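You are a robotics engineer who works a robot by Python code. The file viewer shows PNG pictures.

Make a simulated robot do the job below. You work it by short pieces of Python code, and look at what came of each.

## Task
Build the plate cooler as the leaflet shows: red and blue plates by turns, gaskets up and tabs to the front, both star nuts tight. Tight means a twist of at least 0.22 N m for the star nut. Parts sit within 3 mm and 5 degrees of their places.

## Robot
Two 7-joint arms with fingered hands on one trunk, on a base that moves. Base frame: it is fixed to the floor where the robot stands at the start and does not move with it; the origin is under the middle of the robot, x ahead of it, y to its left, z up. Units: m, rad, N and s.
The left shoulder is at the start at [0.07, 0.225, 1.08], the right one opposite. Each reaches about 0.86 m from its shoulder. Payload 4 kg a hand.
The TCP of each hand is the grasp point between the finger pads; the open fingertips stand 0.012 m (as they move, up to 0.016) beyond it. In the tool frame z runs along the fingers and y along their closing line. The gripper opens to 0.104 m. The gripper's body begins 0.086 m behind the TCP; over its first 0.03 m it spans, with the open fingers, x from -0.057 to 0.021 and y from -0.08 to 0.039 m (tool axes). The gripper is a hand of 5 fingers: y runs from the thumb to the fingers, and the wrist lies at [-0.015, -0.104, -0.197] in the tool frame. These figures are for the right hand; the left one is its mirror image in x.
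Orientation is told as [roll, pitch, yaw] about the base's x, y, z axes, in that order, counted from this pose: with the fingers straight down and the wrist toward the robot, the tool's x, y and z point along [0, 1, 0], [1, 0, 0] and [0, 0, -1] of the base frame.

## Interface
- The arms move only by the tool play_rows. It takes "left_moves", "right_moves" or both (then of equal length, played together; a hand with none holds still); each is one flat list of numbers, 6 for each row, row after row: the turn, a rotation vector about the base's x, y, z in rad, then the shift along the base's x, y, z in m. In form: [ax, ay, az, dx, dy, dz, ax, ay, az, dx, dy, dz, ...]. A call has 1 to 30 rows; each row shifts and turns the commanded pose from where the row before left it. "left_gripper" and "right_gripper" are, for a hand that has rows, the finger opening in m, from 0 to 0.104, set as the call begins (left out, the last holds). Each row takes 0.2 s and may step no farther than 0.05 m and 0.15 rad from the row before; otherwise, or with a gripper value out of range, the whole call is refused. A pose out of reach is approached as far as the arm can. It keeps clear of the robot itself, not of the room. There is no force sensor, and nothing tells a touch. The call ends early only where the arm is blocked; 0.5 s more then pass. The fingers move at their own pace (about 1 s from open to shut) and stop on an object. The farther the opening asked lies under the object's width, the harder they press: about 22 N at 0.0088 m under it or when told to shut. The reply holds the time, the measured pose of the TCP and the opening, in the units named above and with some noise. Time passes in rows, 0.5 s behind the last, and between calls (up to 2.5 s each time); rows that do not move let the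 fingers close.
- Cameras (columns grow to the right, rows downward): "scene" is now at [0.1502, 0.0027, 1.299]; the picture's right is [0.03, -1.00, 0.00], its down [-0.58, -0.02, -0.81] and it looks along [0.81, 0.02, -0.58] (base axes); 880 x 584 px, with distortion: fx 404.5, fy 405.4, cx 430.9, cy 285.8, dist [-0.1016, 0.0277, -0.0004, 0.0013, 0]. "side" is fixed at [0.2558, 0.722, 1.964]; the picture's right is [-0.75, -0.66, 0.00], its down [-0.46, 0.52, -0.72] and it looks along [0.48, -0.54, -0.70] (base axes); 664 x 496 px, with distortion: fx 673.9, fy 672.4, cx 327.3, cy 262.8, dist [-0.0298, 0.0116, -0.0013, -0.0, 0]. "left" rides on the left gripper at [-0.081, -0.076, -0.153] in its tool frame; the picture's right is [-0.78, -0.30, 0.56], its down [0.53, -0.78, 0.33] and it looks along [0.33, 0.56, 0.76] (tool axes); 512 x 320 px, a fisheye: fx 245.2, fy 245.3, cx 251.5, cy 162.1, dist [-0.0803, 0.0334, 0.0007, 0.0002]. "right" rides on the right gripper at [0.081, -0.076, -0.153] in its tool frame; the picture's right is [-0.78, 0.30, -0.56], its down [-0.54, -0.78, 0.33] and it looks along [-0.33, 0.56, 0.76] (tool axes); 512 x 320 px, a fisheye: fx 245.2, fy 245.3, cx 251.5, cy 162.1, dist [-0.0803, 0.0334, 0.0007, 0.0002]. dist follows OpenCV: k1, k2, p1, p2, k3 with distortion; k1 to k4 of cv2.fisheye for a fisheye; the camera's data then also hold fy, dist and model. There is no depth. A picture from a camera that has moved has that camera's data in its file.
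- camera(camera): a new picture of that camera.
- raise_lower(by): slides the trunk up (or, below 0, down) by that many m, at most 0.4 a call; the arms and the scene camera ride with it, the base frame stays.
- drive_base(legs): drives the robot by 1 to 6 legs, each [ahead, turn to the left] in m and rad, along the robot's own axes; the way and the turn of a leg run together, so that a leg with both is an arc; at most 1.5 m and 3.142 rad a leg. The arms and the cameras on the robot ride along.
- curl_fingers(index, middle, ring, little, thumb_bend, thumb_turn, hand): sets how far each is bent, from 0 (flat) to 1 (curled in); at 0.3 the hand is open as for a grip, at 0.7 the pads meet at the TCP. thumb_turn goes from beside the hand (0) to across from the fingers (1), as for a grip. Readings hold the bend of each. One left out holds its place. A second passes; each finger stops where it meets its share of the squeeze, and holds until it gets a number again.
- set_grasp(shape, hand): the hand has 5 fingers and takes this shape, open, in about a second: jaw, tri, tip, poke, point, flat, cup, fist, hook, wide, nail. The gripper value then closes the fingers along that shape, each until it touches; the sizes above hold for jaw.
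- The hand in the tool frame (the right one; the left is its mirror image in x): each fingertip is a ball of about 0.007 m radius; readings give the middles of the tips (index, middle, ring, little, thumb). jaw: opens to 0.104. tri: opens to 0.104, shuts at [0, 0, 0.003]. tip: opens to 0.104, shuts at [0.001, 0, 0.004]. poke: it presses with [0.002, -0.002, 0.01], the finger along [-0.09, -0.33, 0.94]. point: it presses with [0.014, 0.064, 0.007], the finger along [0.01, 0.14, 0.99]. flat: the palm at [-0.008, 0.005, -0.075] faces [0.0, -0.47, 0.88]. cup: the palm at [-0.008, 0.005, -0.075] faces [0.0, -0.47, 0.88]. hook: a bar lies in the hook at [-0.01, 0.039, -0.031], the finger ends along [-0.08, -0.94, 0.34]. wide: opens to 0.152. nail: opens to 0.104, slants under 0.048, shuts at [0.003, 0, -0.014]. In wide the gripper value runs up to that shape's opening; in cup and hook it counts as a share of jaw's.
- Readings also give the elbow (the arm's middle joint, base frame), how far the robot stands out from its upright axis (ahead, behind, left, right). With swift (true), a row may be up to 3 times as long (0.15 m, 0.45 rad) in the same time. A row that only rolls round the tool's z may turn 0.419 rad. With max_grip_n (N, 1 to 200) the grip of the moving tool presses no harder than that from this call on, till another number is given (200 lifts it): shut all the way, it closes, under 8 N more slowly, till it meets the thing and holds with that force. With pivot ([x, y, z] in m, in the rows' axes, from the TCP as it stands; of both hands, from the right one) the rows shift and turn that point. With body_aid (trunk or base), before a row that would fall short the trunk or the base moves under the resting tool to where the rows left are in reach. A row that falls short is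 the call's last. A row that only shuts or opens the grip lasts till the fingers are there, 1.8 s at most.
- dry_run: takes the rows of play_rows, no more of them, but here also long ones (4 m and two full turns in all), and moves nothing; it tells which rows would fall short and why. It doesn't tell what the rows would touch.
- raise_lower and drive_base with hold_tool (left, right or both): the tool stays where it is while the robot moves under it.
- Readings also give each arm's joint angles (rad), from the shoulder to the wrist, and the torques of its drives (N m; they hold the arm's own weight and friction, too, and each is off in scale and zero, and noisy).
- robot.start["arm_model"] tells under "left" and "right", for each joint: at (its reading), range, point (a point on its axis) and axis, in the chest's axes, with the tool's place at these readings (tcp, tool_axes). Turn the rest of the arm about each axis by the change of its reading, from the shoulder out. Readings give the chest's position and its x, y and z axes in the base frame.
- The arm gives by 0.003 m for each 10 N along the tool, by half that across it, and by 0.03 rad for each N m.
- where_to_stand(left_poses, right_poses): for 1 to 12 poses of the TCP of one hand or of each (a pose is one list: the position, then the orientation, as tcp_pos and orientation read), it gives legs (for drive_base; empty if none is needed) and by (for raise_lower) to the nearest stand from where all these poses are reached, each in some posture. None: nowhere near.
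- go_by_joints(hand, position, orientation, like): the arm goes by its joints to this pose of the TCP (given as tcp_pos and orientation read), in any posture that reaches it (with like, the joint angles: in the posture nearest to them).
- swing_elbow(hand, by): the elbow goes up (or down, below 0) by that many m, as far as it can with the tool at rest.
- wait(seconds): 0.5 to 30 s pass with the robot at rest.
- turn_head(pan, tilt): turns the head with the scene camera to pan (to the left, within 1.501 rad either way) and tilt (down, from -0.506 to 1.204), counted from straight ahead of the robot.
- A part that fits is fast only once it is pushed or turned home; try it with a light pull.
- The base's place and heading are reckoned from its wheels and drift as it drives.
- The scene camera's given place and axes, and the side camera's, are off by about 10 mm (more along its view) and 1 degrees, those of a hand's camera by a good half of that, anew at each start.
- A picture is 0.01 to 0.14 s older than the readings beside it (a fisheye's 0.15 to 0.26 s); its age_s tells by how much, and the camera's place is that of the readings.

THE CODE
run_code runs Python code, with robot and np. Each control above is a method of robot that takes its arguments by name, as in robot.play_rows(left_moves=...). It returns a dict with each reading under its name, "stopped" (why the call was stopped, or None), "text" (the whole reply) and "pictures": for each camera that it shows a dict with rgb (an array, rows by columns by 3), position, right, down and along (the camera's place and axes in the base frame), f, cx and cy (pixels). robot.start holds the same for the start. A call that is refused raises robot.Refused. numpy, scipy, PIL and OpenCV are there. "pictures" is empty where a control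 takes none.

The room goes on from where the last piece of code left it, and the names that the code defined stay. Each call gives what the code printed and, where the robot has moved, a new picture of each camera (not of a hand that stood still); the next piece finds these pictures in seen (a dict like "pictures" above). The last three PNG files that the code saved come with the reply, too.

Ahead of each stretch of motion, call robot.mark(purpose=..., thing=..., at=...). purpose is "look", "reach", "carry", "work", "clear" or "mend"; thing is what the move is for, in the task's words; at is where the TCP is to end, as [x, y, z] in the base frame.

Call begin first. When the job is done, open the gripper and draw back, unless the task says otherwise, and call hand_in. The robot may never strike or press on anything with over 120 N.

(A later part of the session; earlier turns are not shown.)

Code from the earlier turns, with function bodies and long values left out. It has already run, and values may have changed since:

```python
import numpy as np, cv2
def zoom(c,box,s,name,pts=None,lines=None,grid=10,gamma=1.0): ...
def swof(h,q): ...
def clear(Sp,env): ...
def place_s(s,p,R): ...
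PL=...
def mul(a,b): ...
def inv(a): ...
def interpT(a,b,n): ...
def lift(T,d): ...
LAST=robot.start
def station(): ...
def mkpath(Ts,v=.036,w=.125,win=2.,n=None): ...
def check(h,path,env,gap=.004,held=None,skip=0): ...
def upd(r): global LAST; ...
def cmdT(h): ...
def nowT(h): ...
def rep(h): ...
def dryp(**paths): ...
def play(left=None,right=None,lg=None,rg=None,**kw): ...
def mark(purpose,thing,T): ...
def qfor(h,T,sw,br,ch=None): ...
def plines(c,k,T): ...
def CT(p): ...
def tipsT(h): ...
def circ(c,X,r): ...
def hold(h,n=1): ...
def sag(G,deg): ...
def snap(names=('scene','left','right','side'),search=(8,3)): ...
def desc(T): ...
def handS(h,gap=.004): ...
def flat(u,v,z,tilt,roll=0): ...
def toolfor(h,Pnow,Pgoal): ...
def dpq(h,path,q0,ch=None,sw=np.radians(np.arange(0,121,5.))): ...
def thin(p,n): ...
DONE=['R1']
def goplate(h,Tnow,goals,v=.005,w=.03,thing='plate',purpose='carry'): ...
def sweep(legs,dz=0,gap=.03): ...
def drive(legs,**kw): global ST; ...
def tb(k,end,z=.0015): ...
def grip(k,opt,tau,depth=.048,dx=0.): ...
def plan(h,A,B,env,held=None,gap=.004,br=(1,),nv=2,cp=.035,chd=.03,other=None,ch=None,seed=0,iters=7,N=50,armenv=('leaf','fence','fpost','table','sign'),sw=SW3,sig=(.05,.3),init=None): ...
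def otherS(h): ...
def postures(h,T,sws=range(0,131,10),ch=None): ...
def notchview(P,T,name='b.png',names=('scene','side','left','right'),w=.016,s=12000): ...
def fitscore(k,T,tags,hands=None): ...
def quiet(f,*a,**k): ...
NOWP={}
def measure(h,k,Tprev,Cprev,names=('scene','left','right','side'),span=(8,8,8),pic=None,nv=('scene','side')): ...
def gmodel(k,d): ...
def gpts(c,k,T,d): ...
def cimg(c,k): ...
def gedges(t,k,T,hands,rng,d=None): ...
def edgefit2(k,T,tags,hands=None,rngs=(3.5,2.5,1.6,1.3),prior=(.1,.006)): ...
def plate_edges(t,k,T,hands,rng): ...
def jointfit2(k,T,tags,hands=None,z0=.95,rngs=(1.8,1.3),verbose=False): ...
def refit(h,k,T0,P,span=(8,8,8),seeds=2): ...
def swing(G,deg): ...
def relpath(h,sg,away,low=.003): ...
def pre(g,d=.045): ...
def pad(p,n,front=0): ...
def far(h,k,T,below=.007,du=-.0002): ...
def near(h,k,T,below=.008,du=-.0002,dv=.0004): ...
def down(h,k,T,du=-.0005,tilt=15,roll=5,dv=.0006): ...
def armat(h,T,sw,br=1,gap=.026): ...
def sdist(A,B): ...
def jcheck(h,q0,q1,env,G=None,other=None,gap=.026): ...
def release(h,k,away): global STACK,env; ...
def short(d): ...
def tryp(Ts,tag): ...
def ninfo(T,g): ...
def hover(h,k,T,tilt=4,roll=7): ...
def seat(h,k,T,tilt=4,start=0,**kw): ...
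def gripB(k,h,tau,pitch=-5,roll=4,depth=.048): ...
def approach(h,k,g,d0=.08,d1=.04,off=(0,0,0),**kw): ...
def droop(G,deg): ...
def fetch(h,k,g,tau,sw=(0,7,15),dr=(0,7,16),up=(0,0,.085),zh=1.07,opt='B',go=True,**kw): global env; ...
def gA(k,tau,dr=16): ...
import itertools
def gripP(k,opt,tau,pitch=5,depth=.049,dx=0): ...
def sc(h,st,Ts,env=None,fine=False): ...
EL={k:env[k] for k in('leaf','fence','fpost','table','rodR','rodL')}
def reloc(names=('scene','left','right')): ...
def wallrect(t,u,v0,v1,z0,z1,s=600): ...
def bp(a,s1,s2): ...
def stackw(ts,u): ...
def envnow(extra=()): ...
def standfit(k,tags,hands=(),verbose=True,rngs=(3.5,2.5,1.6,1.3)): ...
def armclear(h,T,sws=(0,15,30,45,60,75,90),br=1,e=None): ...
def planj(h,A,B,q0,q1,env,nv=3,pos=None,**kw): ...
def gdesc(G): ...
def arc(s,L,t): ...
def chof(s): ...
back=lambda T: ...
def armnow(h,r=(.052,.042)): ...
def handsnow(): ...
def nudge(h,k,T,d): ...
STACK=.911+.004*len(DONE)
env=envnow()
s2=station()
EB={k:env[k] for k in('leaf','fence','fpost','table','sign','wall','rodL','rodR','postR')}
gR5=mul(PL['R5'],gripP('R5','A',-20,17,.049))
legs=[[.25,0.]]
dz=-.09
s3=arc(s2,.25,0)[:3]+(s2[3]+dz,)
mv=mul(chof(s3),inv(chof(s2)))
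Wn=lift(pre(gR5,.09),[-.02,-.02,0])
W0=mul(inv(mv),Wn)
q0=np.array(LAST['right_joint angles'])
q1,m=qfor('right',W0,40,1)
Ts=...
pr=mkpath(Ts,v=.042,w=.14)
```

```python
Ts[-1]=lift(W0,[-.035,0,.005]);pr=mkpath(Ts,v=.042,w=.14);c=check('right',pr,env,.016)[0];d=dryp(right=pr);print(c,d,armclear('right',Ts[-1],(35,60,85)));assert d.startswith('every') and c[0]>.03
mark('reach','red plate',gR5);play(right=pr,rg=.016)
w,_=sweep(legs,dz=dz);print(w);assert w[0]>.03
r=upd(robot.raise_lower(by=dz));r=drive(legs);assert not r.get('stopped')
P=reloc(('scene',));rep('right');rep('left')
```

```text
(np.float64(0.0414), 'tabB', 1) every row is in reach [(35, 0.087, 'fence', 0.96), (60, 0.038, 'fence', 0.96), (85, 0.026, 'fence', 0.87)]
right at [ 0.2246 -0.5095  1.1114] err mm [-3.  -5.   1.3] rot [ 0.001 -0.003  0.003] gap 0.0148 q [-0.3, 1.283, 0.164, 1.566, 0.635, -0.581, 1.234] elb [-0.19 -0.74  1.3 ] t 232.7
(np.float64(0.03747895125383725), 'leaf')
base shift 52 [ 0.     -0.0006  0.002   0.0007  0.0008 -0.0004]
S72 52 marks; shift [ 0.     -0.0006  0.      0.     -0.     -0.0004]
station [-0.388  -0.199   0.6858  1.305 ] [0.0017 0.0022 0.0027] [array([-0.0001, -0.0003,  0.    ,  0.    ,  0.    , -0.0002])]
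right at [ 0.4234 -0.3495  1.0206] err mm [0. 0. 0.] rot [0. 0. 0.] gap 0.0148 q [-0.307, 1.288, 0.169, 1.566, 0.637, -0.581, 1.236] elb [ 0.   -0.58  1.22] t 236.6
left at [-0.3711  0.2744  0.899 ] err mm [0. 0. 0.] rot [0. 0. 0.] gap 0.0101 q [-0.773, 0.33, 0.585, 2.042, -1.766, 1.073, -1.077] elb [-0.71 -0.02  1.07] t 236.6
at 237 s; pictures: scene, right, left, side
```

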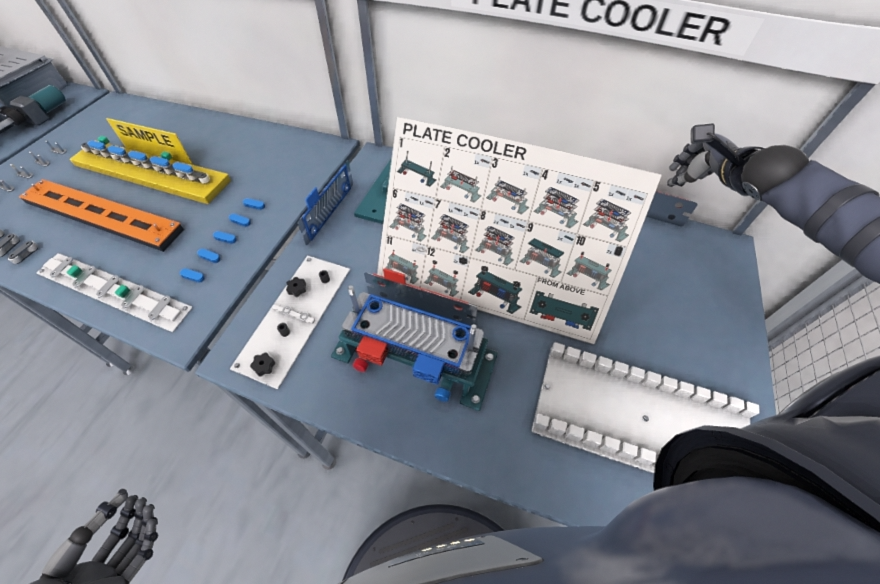

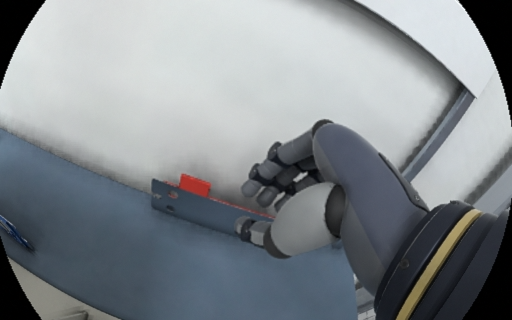

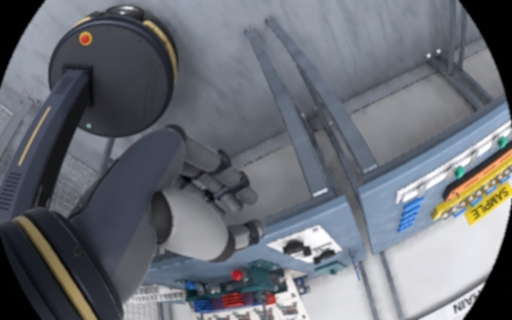

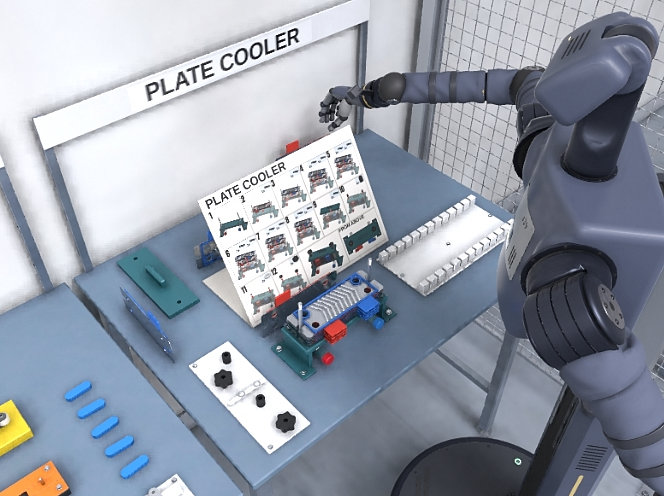

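```python
pR5=lift(pre(gR5,.04),[-.002,0,0]);p=mkpath([cmdT('right'),lift(pre(gR5,.065),[-.004,0,0]),pR5],v=[.035,.02],win=1.5);c=check('right',p,env,.016)[0];d=dryp(right=p+[gR5]);print(len(p),c,d,armclear('right',gR5,(10,35,60,85)));assert c[0]>.01 and d.startswith('every')
mark('reach','red plate',gR5);play(right=p)
P=quiet(snap,('right','scene','side'));hs=handsnow();Tr=standfit('R5',[P['right']],hs);print(PL['R5'][0]+PL['R5'][1]@tb('R5',0))
c=CT(P['right']);zoom(c,(160,150,345,275),7,'a.png',lines=[plines(c,'R5',PL['R5'])]+[circ(c,X,.0065) for X in tipsT('right')],gamma=.8)
```

```text
6 (np.float64(0.0172), 'R5t', 5) every row is in reach [(10, 0.029, 'leaf', 1.0), (35, 0.037, 'leaf', 1.2), (60, 0.041, 'leaf', 1.39), (85, 0.042, 'leaf', 1.43)]
right at [ 0.486  -0.3098  0.9708] err mm [-2.9  0.1  0.6] rot [-0.002 -0.004  0.004] gap 0.0148 q [0.349, 1.052, -0.293, 1.173, 0.656, -0.543, 0.939] elb [ 0.05 -0.5   1.15] t 237.9
R5 [ 0.4986 -0.3413  0.882 ] -2.1 tab [ 0.5018 -0.2963  0.9435] [('R73', 128, np.float64(0.2))]
[ 0.503  -0.296   0.9435]
at 238 s; pictures: scene, right, side, a.png
```

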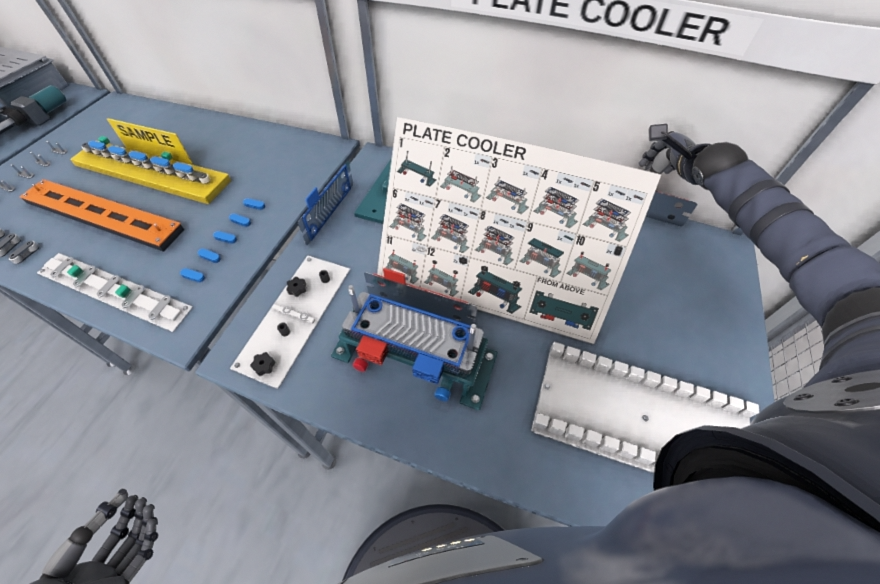

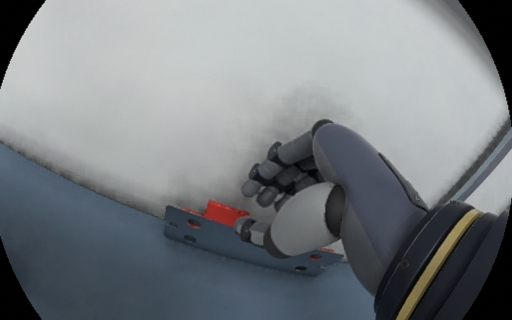

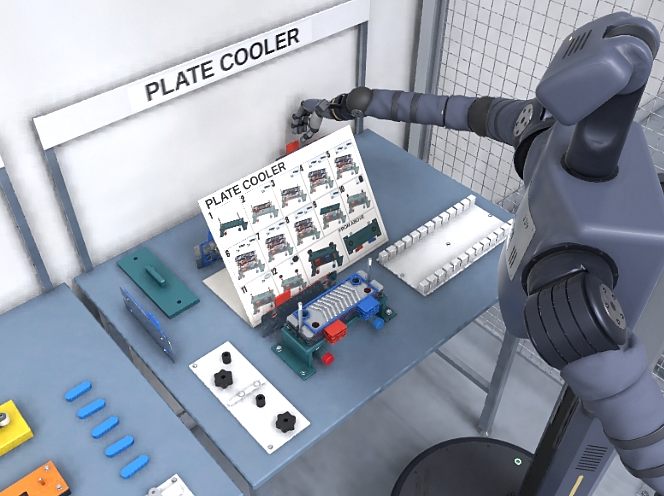

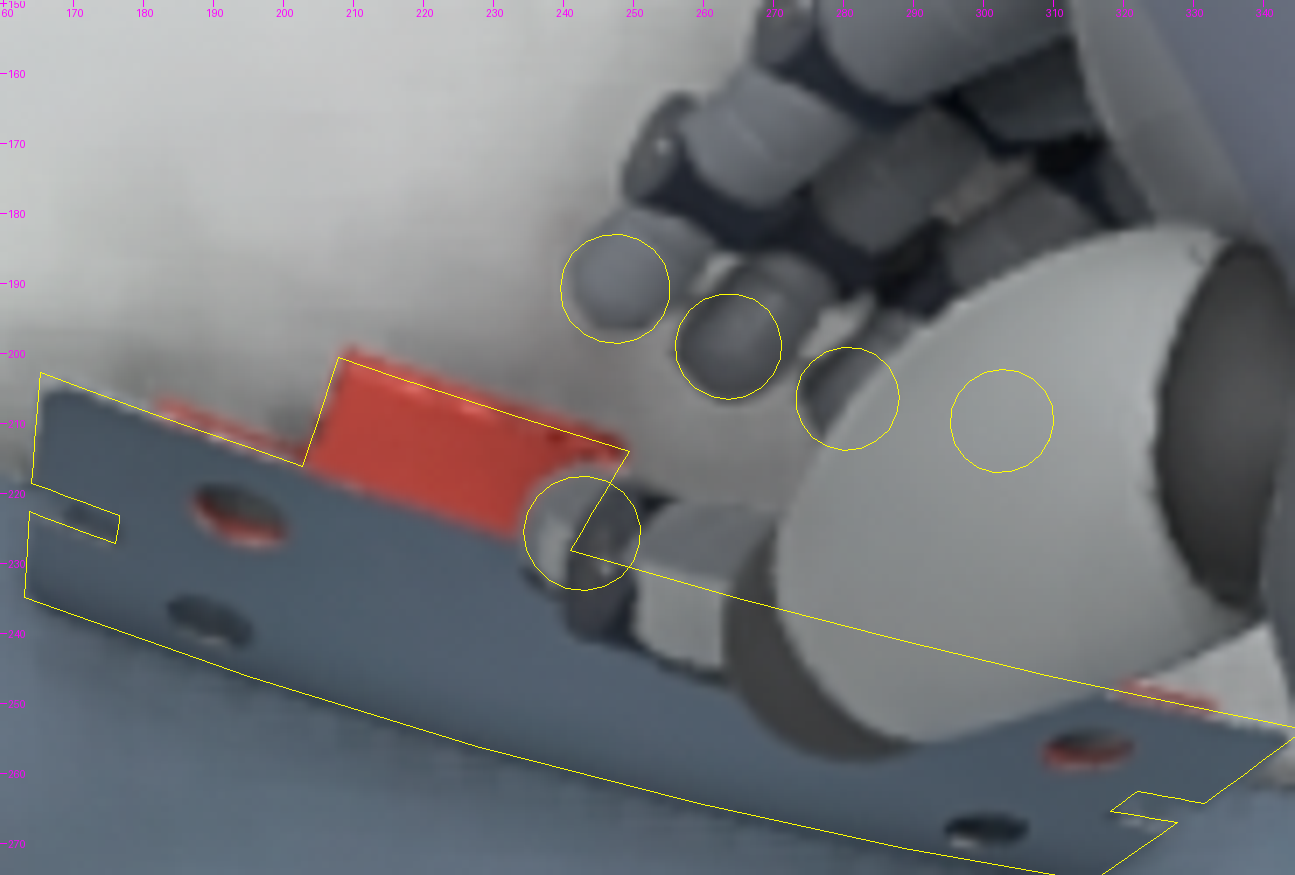

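```python
env=envnow(['R5']);gR5b=lift(gR5,[.0003,0,0])
pin=mkpath([cmdT('right'),lift(gR5b,[-.001,-.004,.027]),gR5b],v=.014,win=1.5);print(check('right',pin,envnow(),.015))
GA0=sag(grip('R5','A',np.radians(-18),.049),6);GA1=sag(grip('R5','A',np.radians(-8),.049),18);GAm=sag(grip('R5','A',np.radians(-14),.049),14)
hv=mul(flat(0,0,1.07,8,4),GAm);postures('right',hv,(20,40,60,80));postures('right',mul(flat(0,0,.962,15,3),GAm),(20,40,60,80))
up=lift(gR5b,[-.022,0,.05]);out=lift(gR5b,[-.07,-.06,.09])
cs=[]
for seed in(0,1):
    Ts=plan('right',out,hv,env,held=GA0,nv=2,other=otherS('left'),cp=.055,br=(0,1),seed=seed,init=[(np.array([.15,-.42,1.05]),interpT(out,hv,4)[1][1]),(np.array([0,-.22,1.09]),interpT(out,hv,4)[2][1])],sig=(.04,.2))
    pc=mkpath([gR5b,up]+Ts,v=[.017,.03]+[.038]*3);cs.append((Ts,pc));print(len(pc),[check('right',pc,env,.004,G,skip=4) for G in(GA0,GA1)])
    print(short(dryp(right=[cmdT('right')]+thin(pc,27)+[mul(flat(0,0,z,t,6),GAm) for z,t in((1.0,7),(.962,15))])))
    r=dpq('right',thin(pc,10),LAST['right_joint angles']);print(r[0][1::2].round(2),r[1])
```

```text
((np.float64(0.0017), 'R5t', 5), (9, None, 0))
20 [ 0.02  0.02 -1.03  1.57  0.84  1.57 -1.42] | [-2.31 -1.57  1.72] [0.42 0.42] [-0.18 -0.31  0.97]
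40 [ 0.24  0.11 -1.3   1.57  1.06  1.78 -1.57] | [-2.08 -1.78  1.57] [0.23 0.23] [-0.11 -0.29  0.99]
60 [ 0.48  0.15 -1.58  1.57  1.27  2.01 -1.68] | [-1.87 -2.01  1.46] [-0. -0.] [-0.06 -0.25  1.01]
80 [ 0.72  0.11 -1.87  1.57  1.48  2.26 -1.74] | [-1.67 -2.26  1.4 ] [-0.25 -0.25] [-0.02 -0.21  1.05]
20 [ 0.02 -0.03 -1.04  1.26  0.95  1.73 -1.21] | [-2.19 -1.73  1.93] [0.27 0.27] [-0.2  -0.3   0.98]
40 [ 0.21  0.04 -1.33  1.26  1.2   1.92 -1.32] | [-1.94 -1.92  1.83] [0.09 0.09] [-0.14 -0.28  0.98]
60 [ 0.41  0.06 -1.63  1.26  1.46  2.12 -1.37] | [-1.68 -2.12  1.77] [-0.12 -0.12] [-0.09 -0.25  1.  ]
80 [ 0.6   0.02 -1.92  1.26  1.74  2.34 -1.36] | [-1.4  -2.34  1.78] [-0.33 -0.33] [-0.06 -0.21  1.03]
plan rows 25 hand 0.037 plate 0.055 other 0.283 joint 0.19
34 [((np.float64(0.0358), 'wall', 5), (np.float64(0.0438), 'wall', 5)), ((np.float64(0.0358), 'wall', 5), (np.float64(0.0216), 'table', 5))]
every row is in reach
[[ 0.33  1.03 -0.23  1.23  0.61 -0.61  0.95]
 [-0.19  1.2   0.15  1.5   0.69 -0.59  1.06]
 [-0.98  0.89  0.73  1.77  0.29  0.08  1.23]
 [-1.03  0.58  0.75  1.62  0.11  0.93  1.12]
 [-1.12  0.52  0.59  1.64  0.32  1.24  0.78]
 [-0.95  0.19  0.2   2.03  0.56  1.08  0.04]
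 [-0.7   0.13 -0.29  2.03  0.57  1.19 -0.59]
 [-0.4   0.08 -0.63  1.87  0.62  1.31 -1.01]
 [-0.16 -0.13 -0.78  1.57  0.58  1.41 -1.23]] 3.407465187958126
plan rows 25 hand 0.031 plate 0.063 other 0.278 joint 0.26
34 [((np.float64(0.0307), 'leaf', 9), (np.float64(0.043), 'wall', 5)), ((np.float64(0.0307), 'leaf', 9), (np.float64(0.0207), 'table', 5))]
every row is in reach
[[ 0.33  1.03 -0.24  1.22  0.61 -0.6   0.95]
 [-0.14  1.21  0.11  1.5   0.65 -0.62  1.1 ]
 [-0.73  0.86  0.51  2.   -0.42 -0.71  1.81]
 [-0.9   0.59  0.31  2.09 -1.42 -1.09  2.41]
 [-0.91  0.47  0.13  2.06 -1.85 -1.41  2.56]
 [-0.81  0.4  -0.15  2.09 -2.32 -1.55  2.46]
 [-0.57  0.2  -0.44  2.01 -2.54 -1.42  2.23]
 [-0.36  0.05 -0.65  1.84 -2.58 -1.39  2.04]
 [-0.16 -0.13 -0.78  1.57 -2.56 -1.41  1.91]] 3.1999343684976287
at 238 s; pictures: scene, side
```

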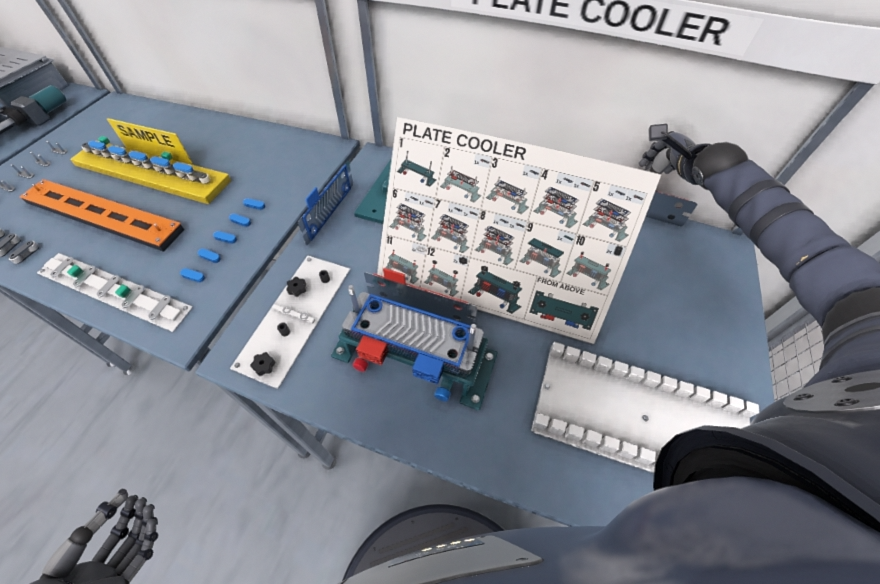

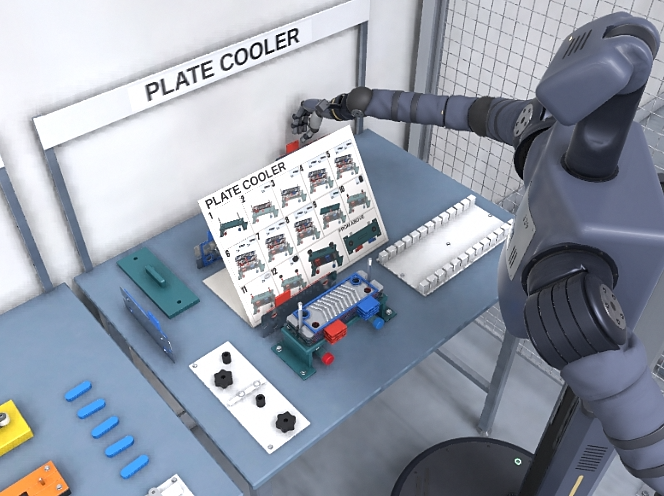

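```python
mark('reach','red plate',gR5b);play(right=pin);r=play(right=hold('right'),rg=0.);print(r['right_fingertips'])
p1=mkpath([gR5b,up,out],v=[.017,.03]);mark('carry','red plate',hv);play(right=p1);NOWP['right']=nowT('right')[0]-cmdT('right')[0]
TR,P=measure('right','R5',mul(cmdT('right'),inv(GA0)),cmdT('right'),span=(24,16,24),pic='a.png',nv=None)
Gn=mul(inv(TR),nowT('right'));print(gdesc(Gn))
```

```text
right at [ 0.5013 -0.2987  0.9347] err mm [-2.  -1.5  0.4] rot [-0.    -0.003  0.002] gap 0.0148 q [0.449, 0.946, -0.346, 1.004, 0.641, -0.468, 0.855] elb [ 0.05 -0.47  1.14] t 239.2
right at [ 0.5005 -0.2984  0.9344] err mm [-2.8 -1.2  0.1] rot [-0.003 -0.005  0.003] gap 0.0001 q [0.45, 0.946, -0.347, 1.004, 0.642, -0.468, 0.853] elb [ 0.05 -0.47  1.14] t 240.4
[[0.0068, 0.0077, 0.0034], [-0.01, 0.0078, 0.0036], [-0.0283, 0.004, 0.0011], [-0.0415, 0.0038, -0.0131], [0.0003, -0.0045, 0.0017]]
right at [ 0.43   -0.3571  1.0255] err mm [-3.3  0.   1.2] rot [-0.001  0.     0.   ] gap 0.0001 q [-0.328, 1.367, 0.136, 1.529, 0.684, -0.531, 1.276] elb [ 0.01 -0.58  1.24] t 242.7
scores [(0.48, 0.9697), (0.47, 0.9697), (0.23, 0.9702)]
joint [('S74', '102:0.04', '120:0.11', '40:0.14'), ('L74', '0:0.00', '0:0.00', '6:0.01'), ('R74', '0:0.00', '102:0.13', '0:0.00'), ('D74', '0:0.00', '120:0.09', '30:0.12')]
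plate (array([ 0.4382, -0.3938,  0.9708]), array([ 5.6, 82.2,  6.2])) moved in hand [ 1.4  5.7 -0.2] [5.4 2.4 6.1]
  rod 1 in plate: along 917.8 across 3176.2, plate above tip 3206.7
  rod -1 in plate: along 730.4 across 3199.0, plate above tip 3204.4
('pinch', array([43.7, 50. , -0.8]), 'tau -11.3 pitch 10.2 roll 4.0')
at 243 s; pictures: scene, right, side, a.png
```

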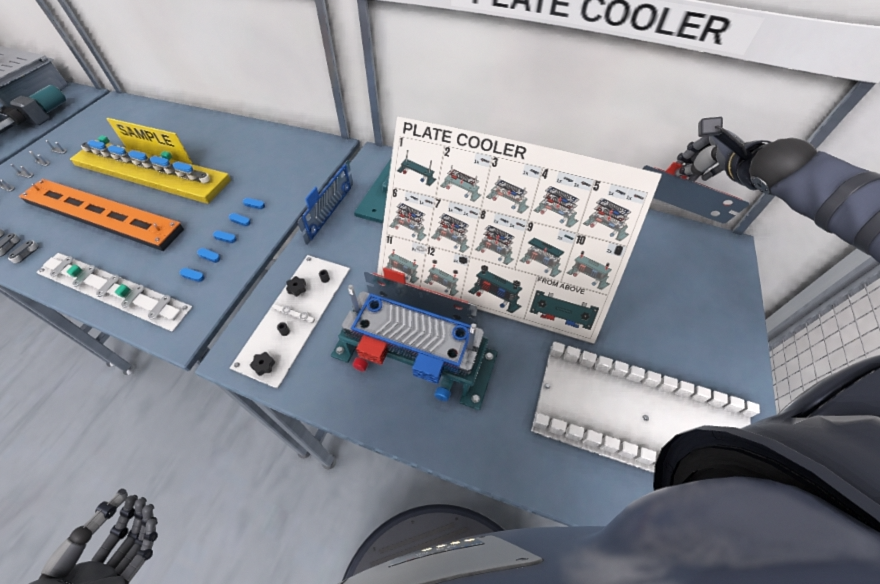

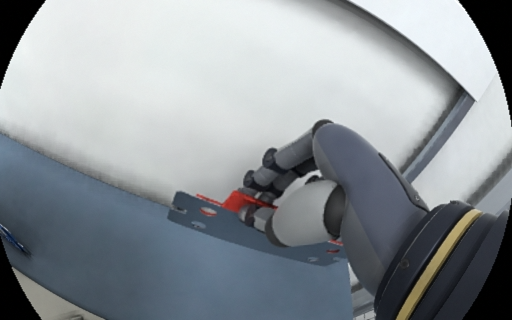

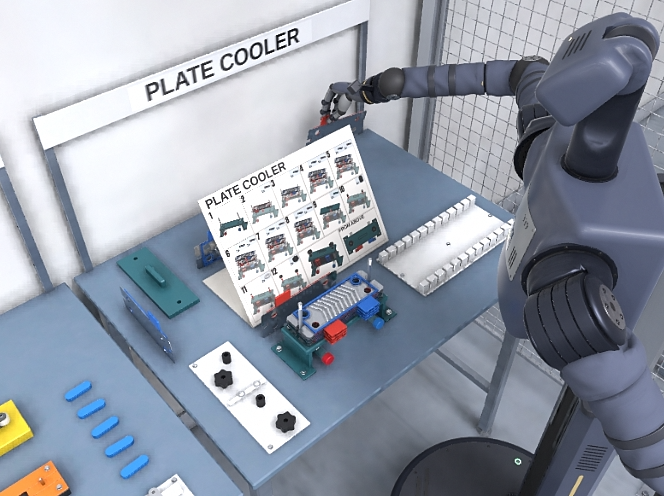

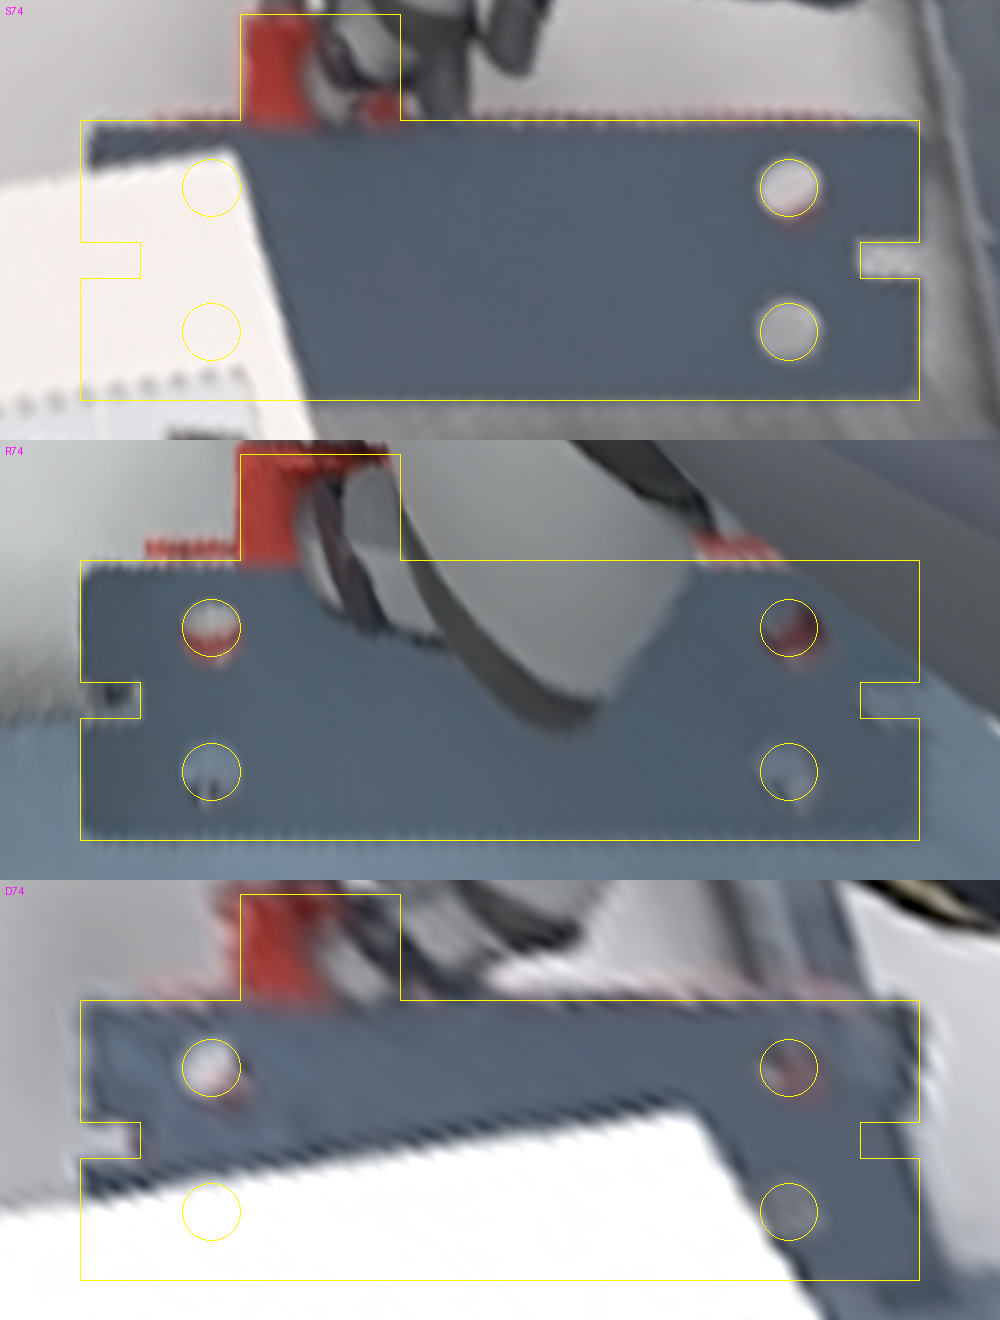

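```python
Gm=droop(Gn,9);G1=droop(Gn,20);hv=mul(flat(0,0,1.07,7,4),Gm);Ts=cs[0][0];Ts=[cmdT('right')]+Ts[1:-1]+[hv]
pc=mkpath(Ts,v=.04);n=len(pc);c=[check('right',pc,env,.004,Gn),check('right',pc,env,.004,G1,skip=n//2)];d=dryp(right=thin(pc,27)+[mul(flat(0,0,z,t,6),Gm) for z,t in((1.0,7),(.962,15))]);print(n,c,d)
for T in thin(pc,6): print(T[0].round(2),armclear('right',T,(5,25,50,75),e={k:v for k,v in env.items()}))
assert d.startswith('every') and min(min(x[0][0],x[1][0]) for x in c)>.02
mark('carry','red plate',hv);play(right=pc);NOWP['right']=nowT('right')[0]-cmdT('right')[0]
TR,P=measure('right','R5',mul(hv,inv(Gm)),hv,span=(24,24,20),pic='a.png',nv=None);Gn=mul(inv(TR),nowT('right'));print(gdesc(Gn))
```

```text
27 [((np.float64(0.0335), 'rodR', 21), (np.float64(0.0554), 'leaf', 8)), ((np.float64(0.0335), 'rodR', 21), (np.float64(0.0269), 'rodR', 26))] every row is in reach
[ 0.43 -0.36  1.02] [(5, 0.093, 'leaf', 0.94), (25, 0.093, 'leaf', 1.0), (50, 0.093, 'leaf', 1.0), (75, 0.093, 'leaf', 0.91)]
[ 0.3  -0.41  1.02] [(5, 0.091, 'table', 0.72), (25, 0.128, 'rack', 0.71), (50, 0.165, 'fence', 0.41), (75, 0.124, 'fence', 0.15)]
[ 0.14 -0.47  1.03] [(5, 0.072, 'rack', 0.47), (25, 0.087, 'rack', 0.38), (50, 0.1, 'rack', -0.01), (75, 0.1, 'rack', -0.12)]
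[ 0.06 -0.3   1.05] [(5, 0.05, 'rack', -0.2), (25, 0.05, 'rack', -0.05), (50, 0.05, 'rack', 0.11), (75, 0.05, 'rack', 0.28)]
[-0.   -0.11  1.06] [(5, 0.052, 'table', 0.37), (25, 0.052, 'table', 0.49), (50, 0.052, 'table', 0.18), (75, 0.052, 'table', -0.16)]
[-0.05  0.04  1.08] [(5, 0.062, 'table', 0.32), (25, 0.061, 'table', 0.4), (50, 0.06, 'table', 0.14), (75, 0.041, 'tabB', -0.16)]
right at [-0.0505  0.0451  1.0803] err mm [-0.9  1.9  2.3] rot [-0.001  0.004 -0.   ] gap 0.0001 q [-0.084, -0.052, -0.873, 1.55, 0.656, 1.463, -1.358] elb [-0.22 -0.31  0.97] t 248.5
scores [(0.74, 1.0633), (0.74, 1.0633), (0.45, 1.068)]
joint [('S75', '102:0.05', '308:0.11', '0:0.00'), ('L75', '0:0.00', '0:0.00', '6:0.03'), ('R75', '24:0.08', '141:0.20', '8:0.14'), ('D75', '0:0.00', '259:0.10', '20:0.08')]
plate (array([0.0008, 0.0002, 1.0625]), array([12.7,  8.5, -1.2])) moved in hand [ 0.8  0.2 -7.5] [ 8.6  1.5 -1.9]
  rod 1 in plate: along 96.6 across 4.4, plate above tip 79.7
  rod -1 in plate: along 97.0 across -2.8, plate above tip 36.4
('pinch', array([45.8, 53.6, -0.1]), 'tau -16.2 pitch 14.2 roll -12.3')
at 249 s; pictures: scene, right, side, a.png
```

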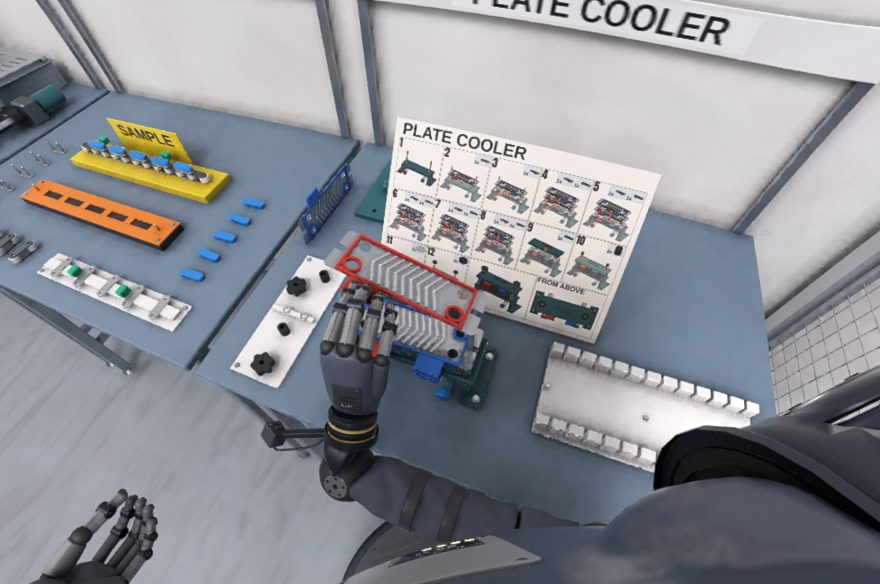

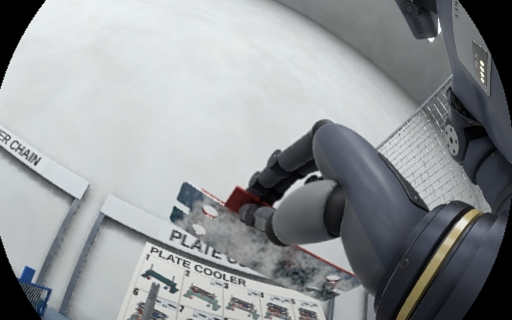

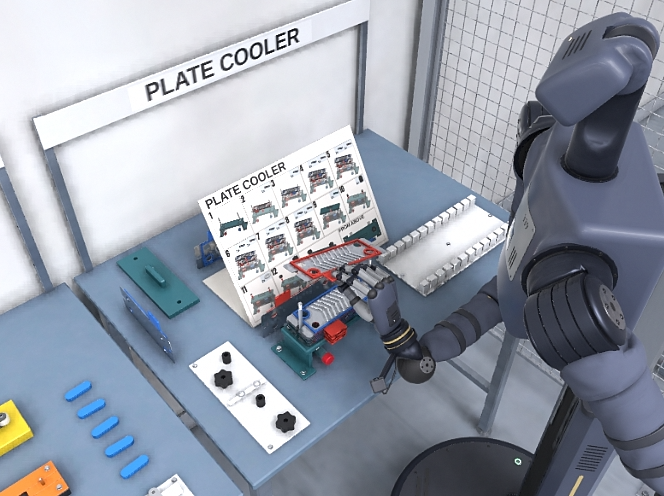

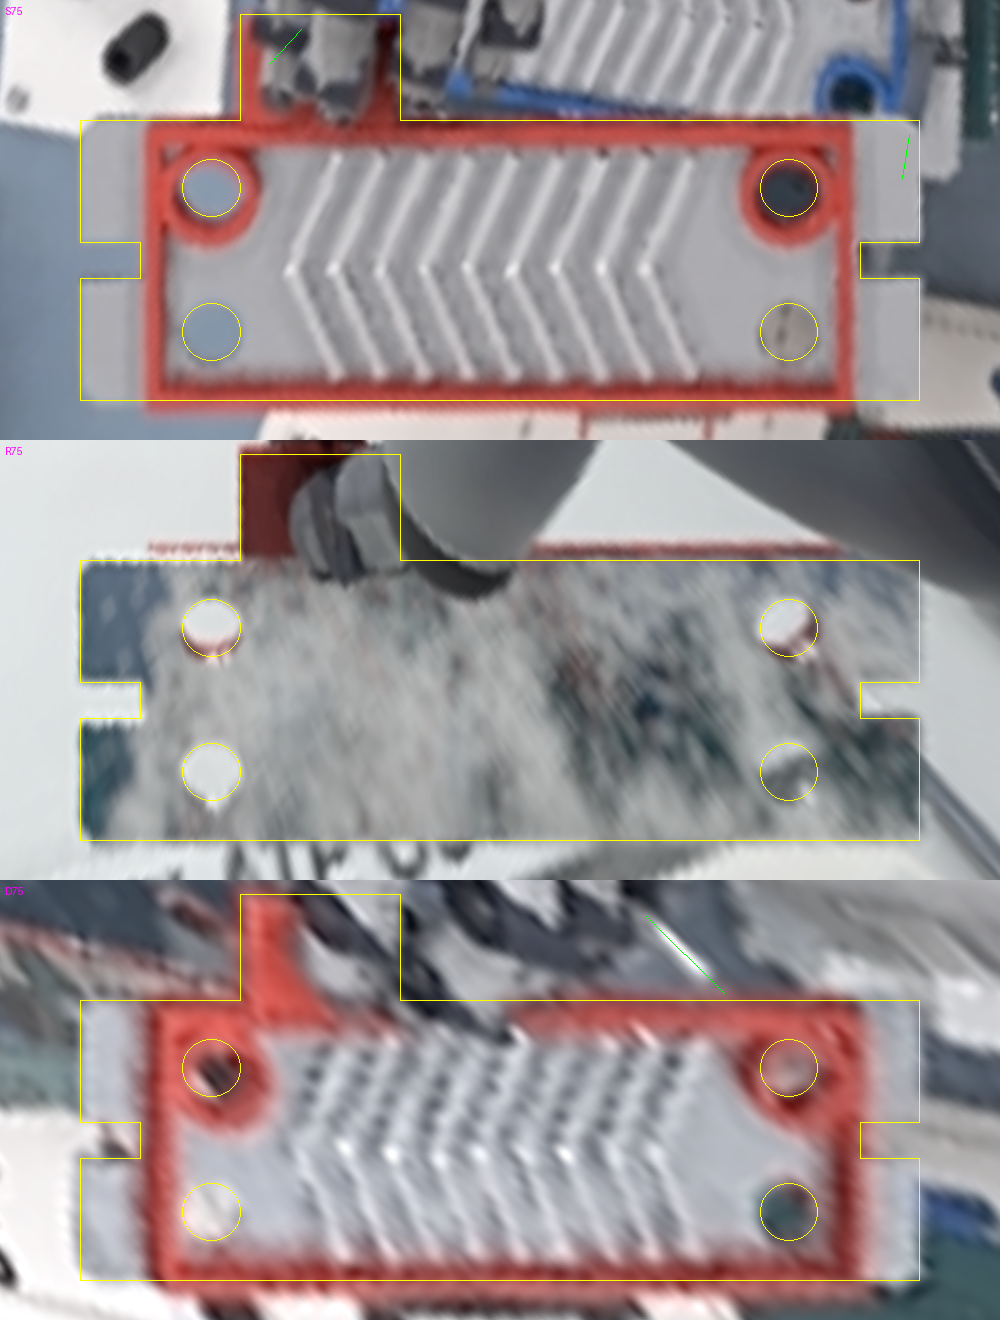

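```python
sw=np.degrees(swof('right',LAST['right_joint angles']));print(sw)
for z,t,r in((1.02,8,7),(.985,8,7),(.985,10,7),(.974,11,6),(.962,15,5),(.962,17,5)):
    X=toolfor('right',TR,flat(0,0,z,t,r));S=place_s(handS('right',.004),*X);print(z,t,r,clear(S,env),clear(S,{'t':env['table']})[0].round(3),armclear('right',X,(5,15,30),br=0),short(dryp(right=[cmdT('right'),X])))
```

```text
9.014503915219324
1.02 8 7 (np.float64(0.03015068037822361), 'table') 0.03 [(5, 0.026, 'table', 0.34), (15, 0.026, 'table', 0.42), (30, 0.026, 'table', 0.37)] every row is in reach
0.985 8 7 (np.float64(0.01000593213439993), 'table') 0.01 [(5, 0.006, 'table', 0.32), (15, 0.006, 'table', 0.39), (30, 0.005, 'table', 0.29)] every row is in reach
0.985 10 7 (np.float64(0.016650614179014256), 'table') 0.017 [(5, 0.013, 'table', 0.33), (15, 0.013, 'table', 0.4), (30, 0.012, 'table', 0.31)] every row is in reach
0.974 11 6 (np.float64(0.014444514934386374), 'tabR') 0.016 [(5, 0.012, 'table', 0.33), (15, 0.012, 'table', 0.39), (30, 0.009, 'table', 0.31)] every row is in reach
0.962 15 5 (np.float64(0.0065201796495542065), 'tabR') 0.022 [(5, 0.02, 'table', 0.34), (15, 0.02, 'table', 0.4), (30, 0.016, 'table', 0.32)] every row is in reach
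0.962 17 5 (np.float64(0.008722757637312907), 'tabR') 0.029 [(5, 0.026, 'table', 0.34), (15, 0.026, 'table', 0.41), (30, 0.022, 'table', 0.33)] every row is in reach
at 249 s; pictures: scene, side
```

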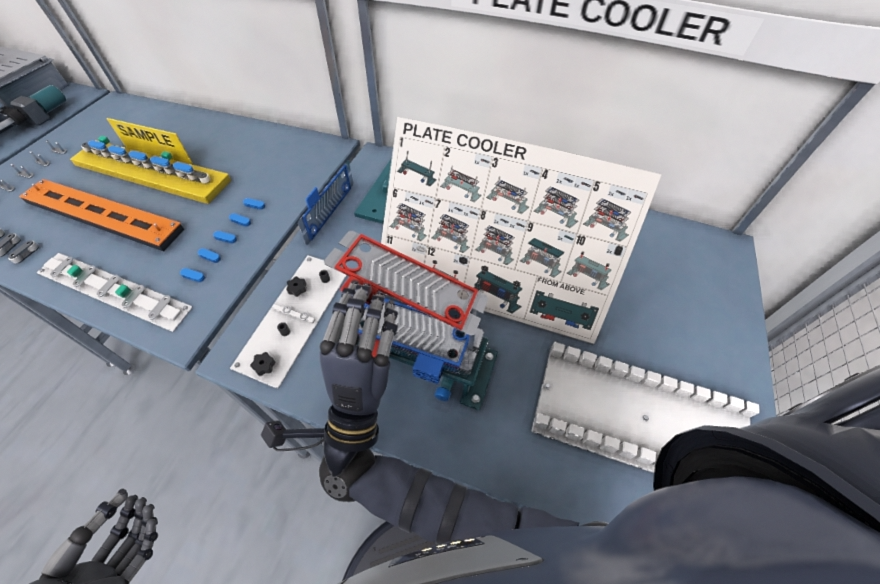

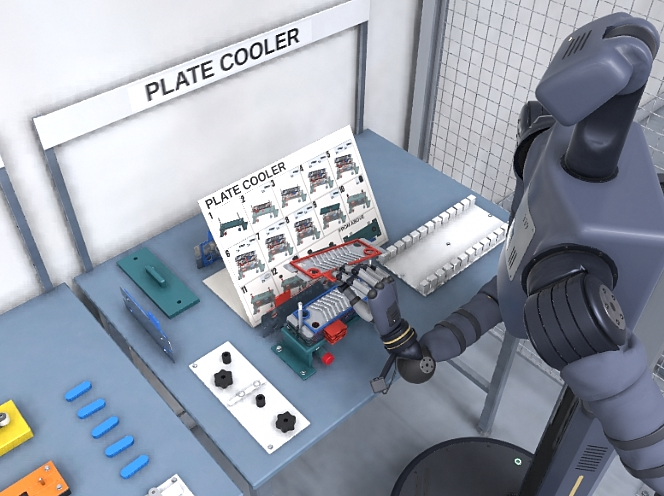

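```python
def down(h,k,T,du=-.0005,tilt=15,roll=5,dv=.0006,dz=.019):
    sg=1 if k[0]=='R' else -1;z=STACK+dz;d=desc(T)[1]
    a=goplate(h,T,[flat(du,dv*sg,(T[0][2]+z)/2,(d[1]+tilt)/2,(d[0]+roll*sg)/2),flat(du,dv*sg,z,tilt,roll*sg)],v=.011,w=.05,thing=('red' if sg>0 else 'blue')+' plate')
    return measure(h,k,T,a,span=(10,10,6),nv=None)
TR,P=hover('right','R5',TR,tilt=10,roll=6)
```

```text
5 rows (np.float64(0.0379), 'table', 5) every row is in reach
right at [-0.054   0.0417  1.0318] err mm [-1.7 -1.3  1.5] rot [-0.003 -0.001 -0.001] gap 0.0001 q [-0.08, 0.019, -0.93, 1.478, 0.726, 1.482, -1.37] elb [-0.21 -0.33  0.98] t 250.0
scores [(0.72, 1.0192), (0.71, 1.0192), (0.71, 1.0192)]
joint [('S76', '102:0.04', '308:0.13', '0:0.00'), ('L76', '6:0.10', '0:0.00', '6:0.03'), ('R76', '32:0.07', '142:0.26', '27:0.16'), ('D76', '0:0.00', '274:0.10', '20:0.12')]
plate (array([-0.001 , -0.0012,  1.0187]), array([5.7, 9.5, 0.9])) moved in hand [0.2 1.5 1.1] [-0.3 -0.6  0.3]
  rod 1 in plate: along 96.1 across -1.6, plate above tip 23.6
  rod -1 in plate: along 93.7 across -0.3, plate above tip 4.8
at 250 s; pictures: scene, right, side
```

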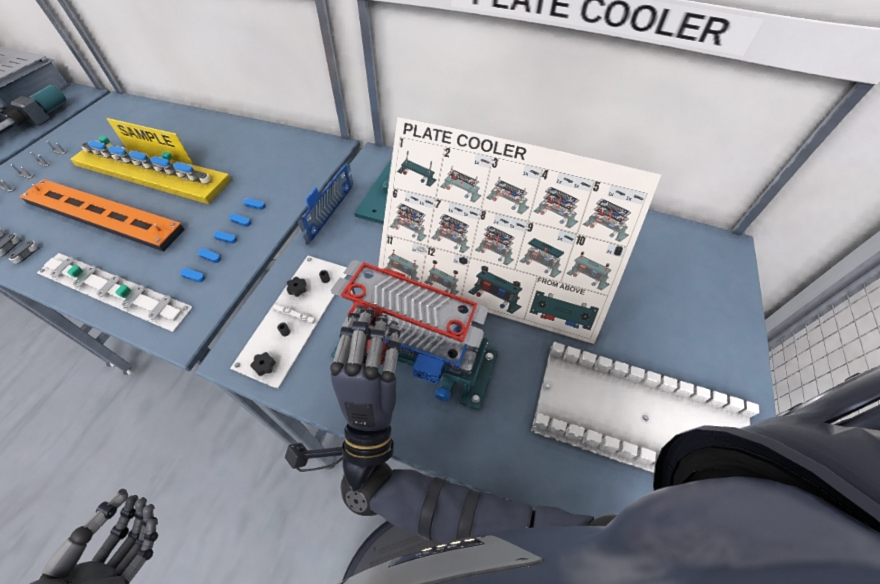

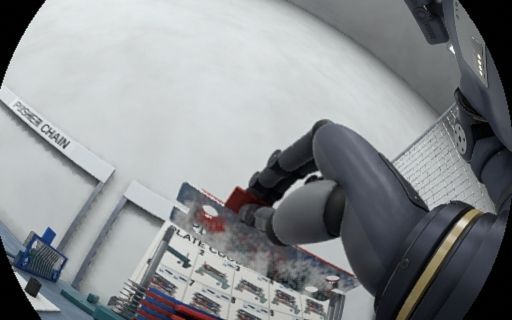

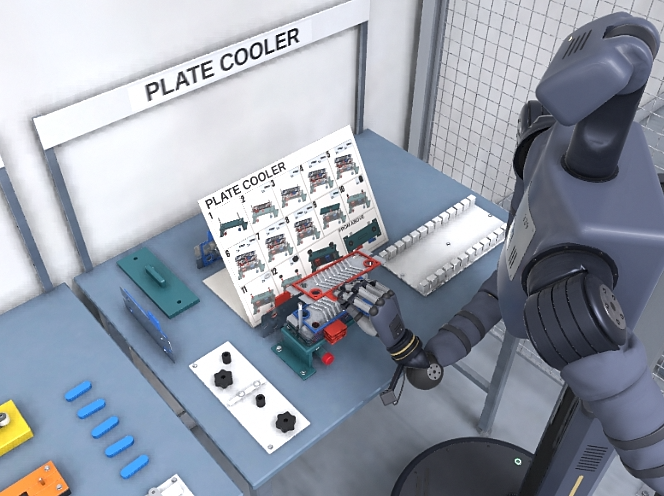

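```python
def seat(h,k,T,tilt=4,start=0,ftilt=15,**kw):
    sg=1 if k[0]=='R' else -1
    if start<1: T,P=hover(h,k,T,tilt)
    if start<2:
        T,P=far(h,k,T,du=-.0005)
        if ninfo(T,-sg)[2]>-.0035 or abs(ninfo(T,-sg)[1]+.0005)>.0016: print('FAR NOT ON');return T,P
    if start<3:
        T,P=near(h,k,T,du=-.0006,dv=.0003)
        if ninfo(T,sg)[2]>-.0035 or abs(ninfo(T,sg)[1]+.0005)>.0016: print('NEAR NOT ON');return T,P
    return down(h,k,T,du=-.0007,tilt=ftilt,**kw)
TR,P=seat('right','R5',TR,start=1,ftilt=16,dz=.02)
```

```text
4 rows (np.float64(0.0293), 'table', 4) every row is in reach
right at [-0.0538  0.0448  1.0187] err mm [-2.3 -0.2  0.2] rot [-0.003 -0.002  0.004] gap 0.0001 q [-0.07, 0.005, -0.925, 1.421, 0.724, 1.51, -1.34] elb [-0.21 -0.33  0.98] t 251.3
scores [(0.67, 1.0198), (0.66, 1.0199), (0.23, 1.004)]
joint [('S77', '104:0.04', '309:0.18', '9:0.25'), ('L77', '0:0.00', '0:0.00', '6:0.02'), ('R77', '32:0.09', '115:0.16', '30:0.08'), ('D77', '0:0.00', '285:0.10', '13:0.21')]
plate (array([0.0022, 0.0028, 1.0193]), array([-7.4,  5.5,  4. ])) moved in hand [ 3.3  1.2 13.6] [-12.7  -4.1   4.4]
  rod 1 in plate: along 92.2 across -4.9, plate above tip 2.8
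  rod -1 in plate: along 97.7 across 9.7, plate above tip 27.9
FAR NOT ON
at 251 s; pictures: scene, right, side, b.png
```

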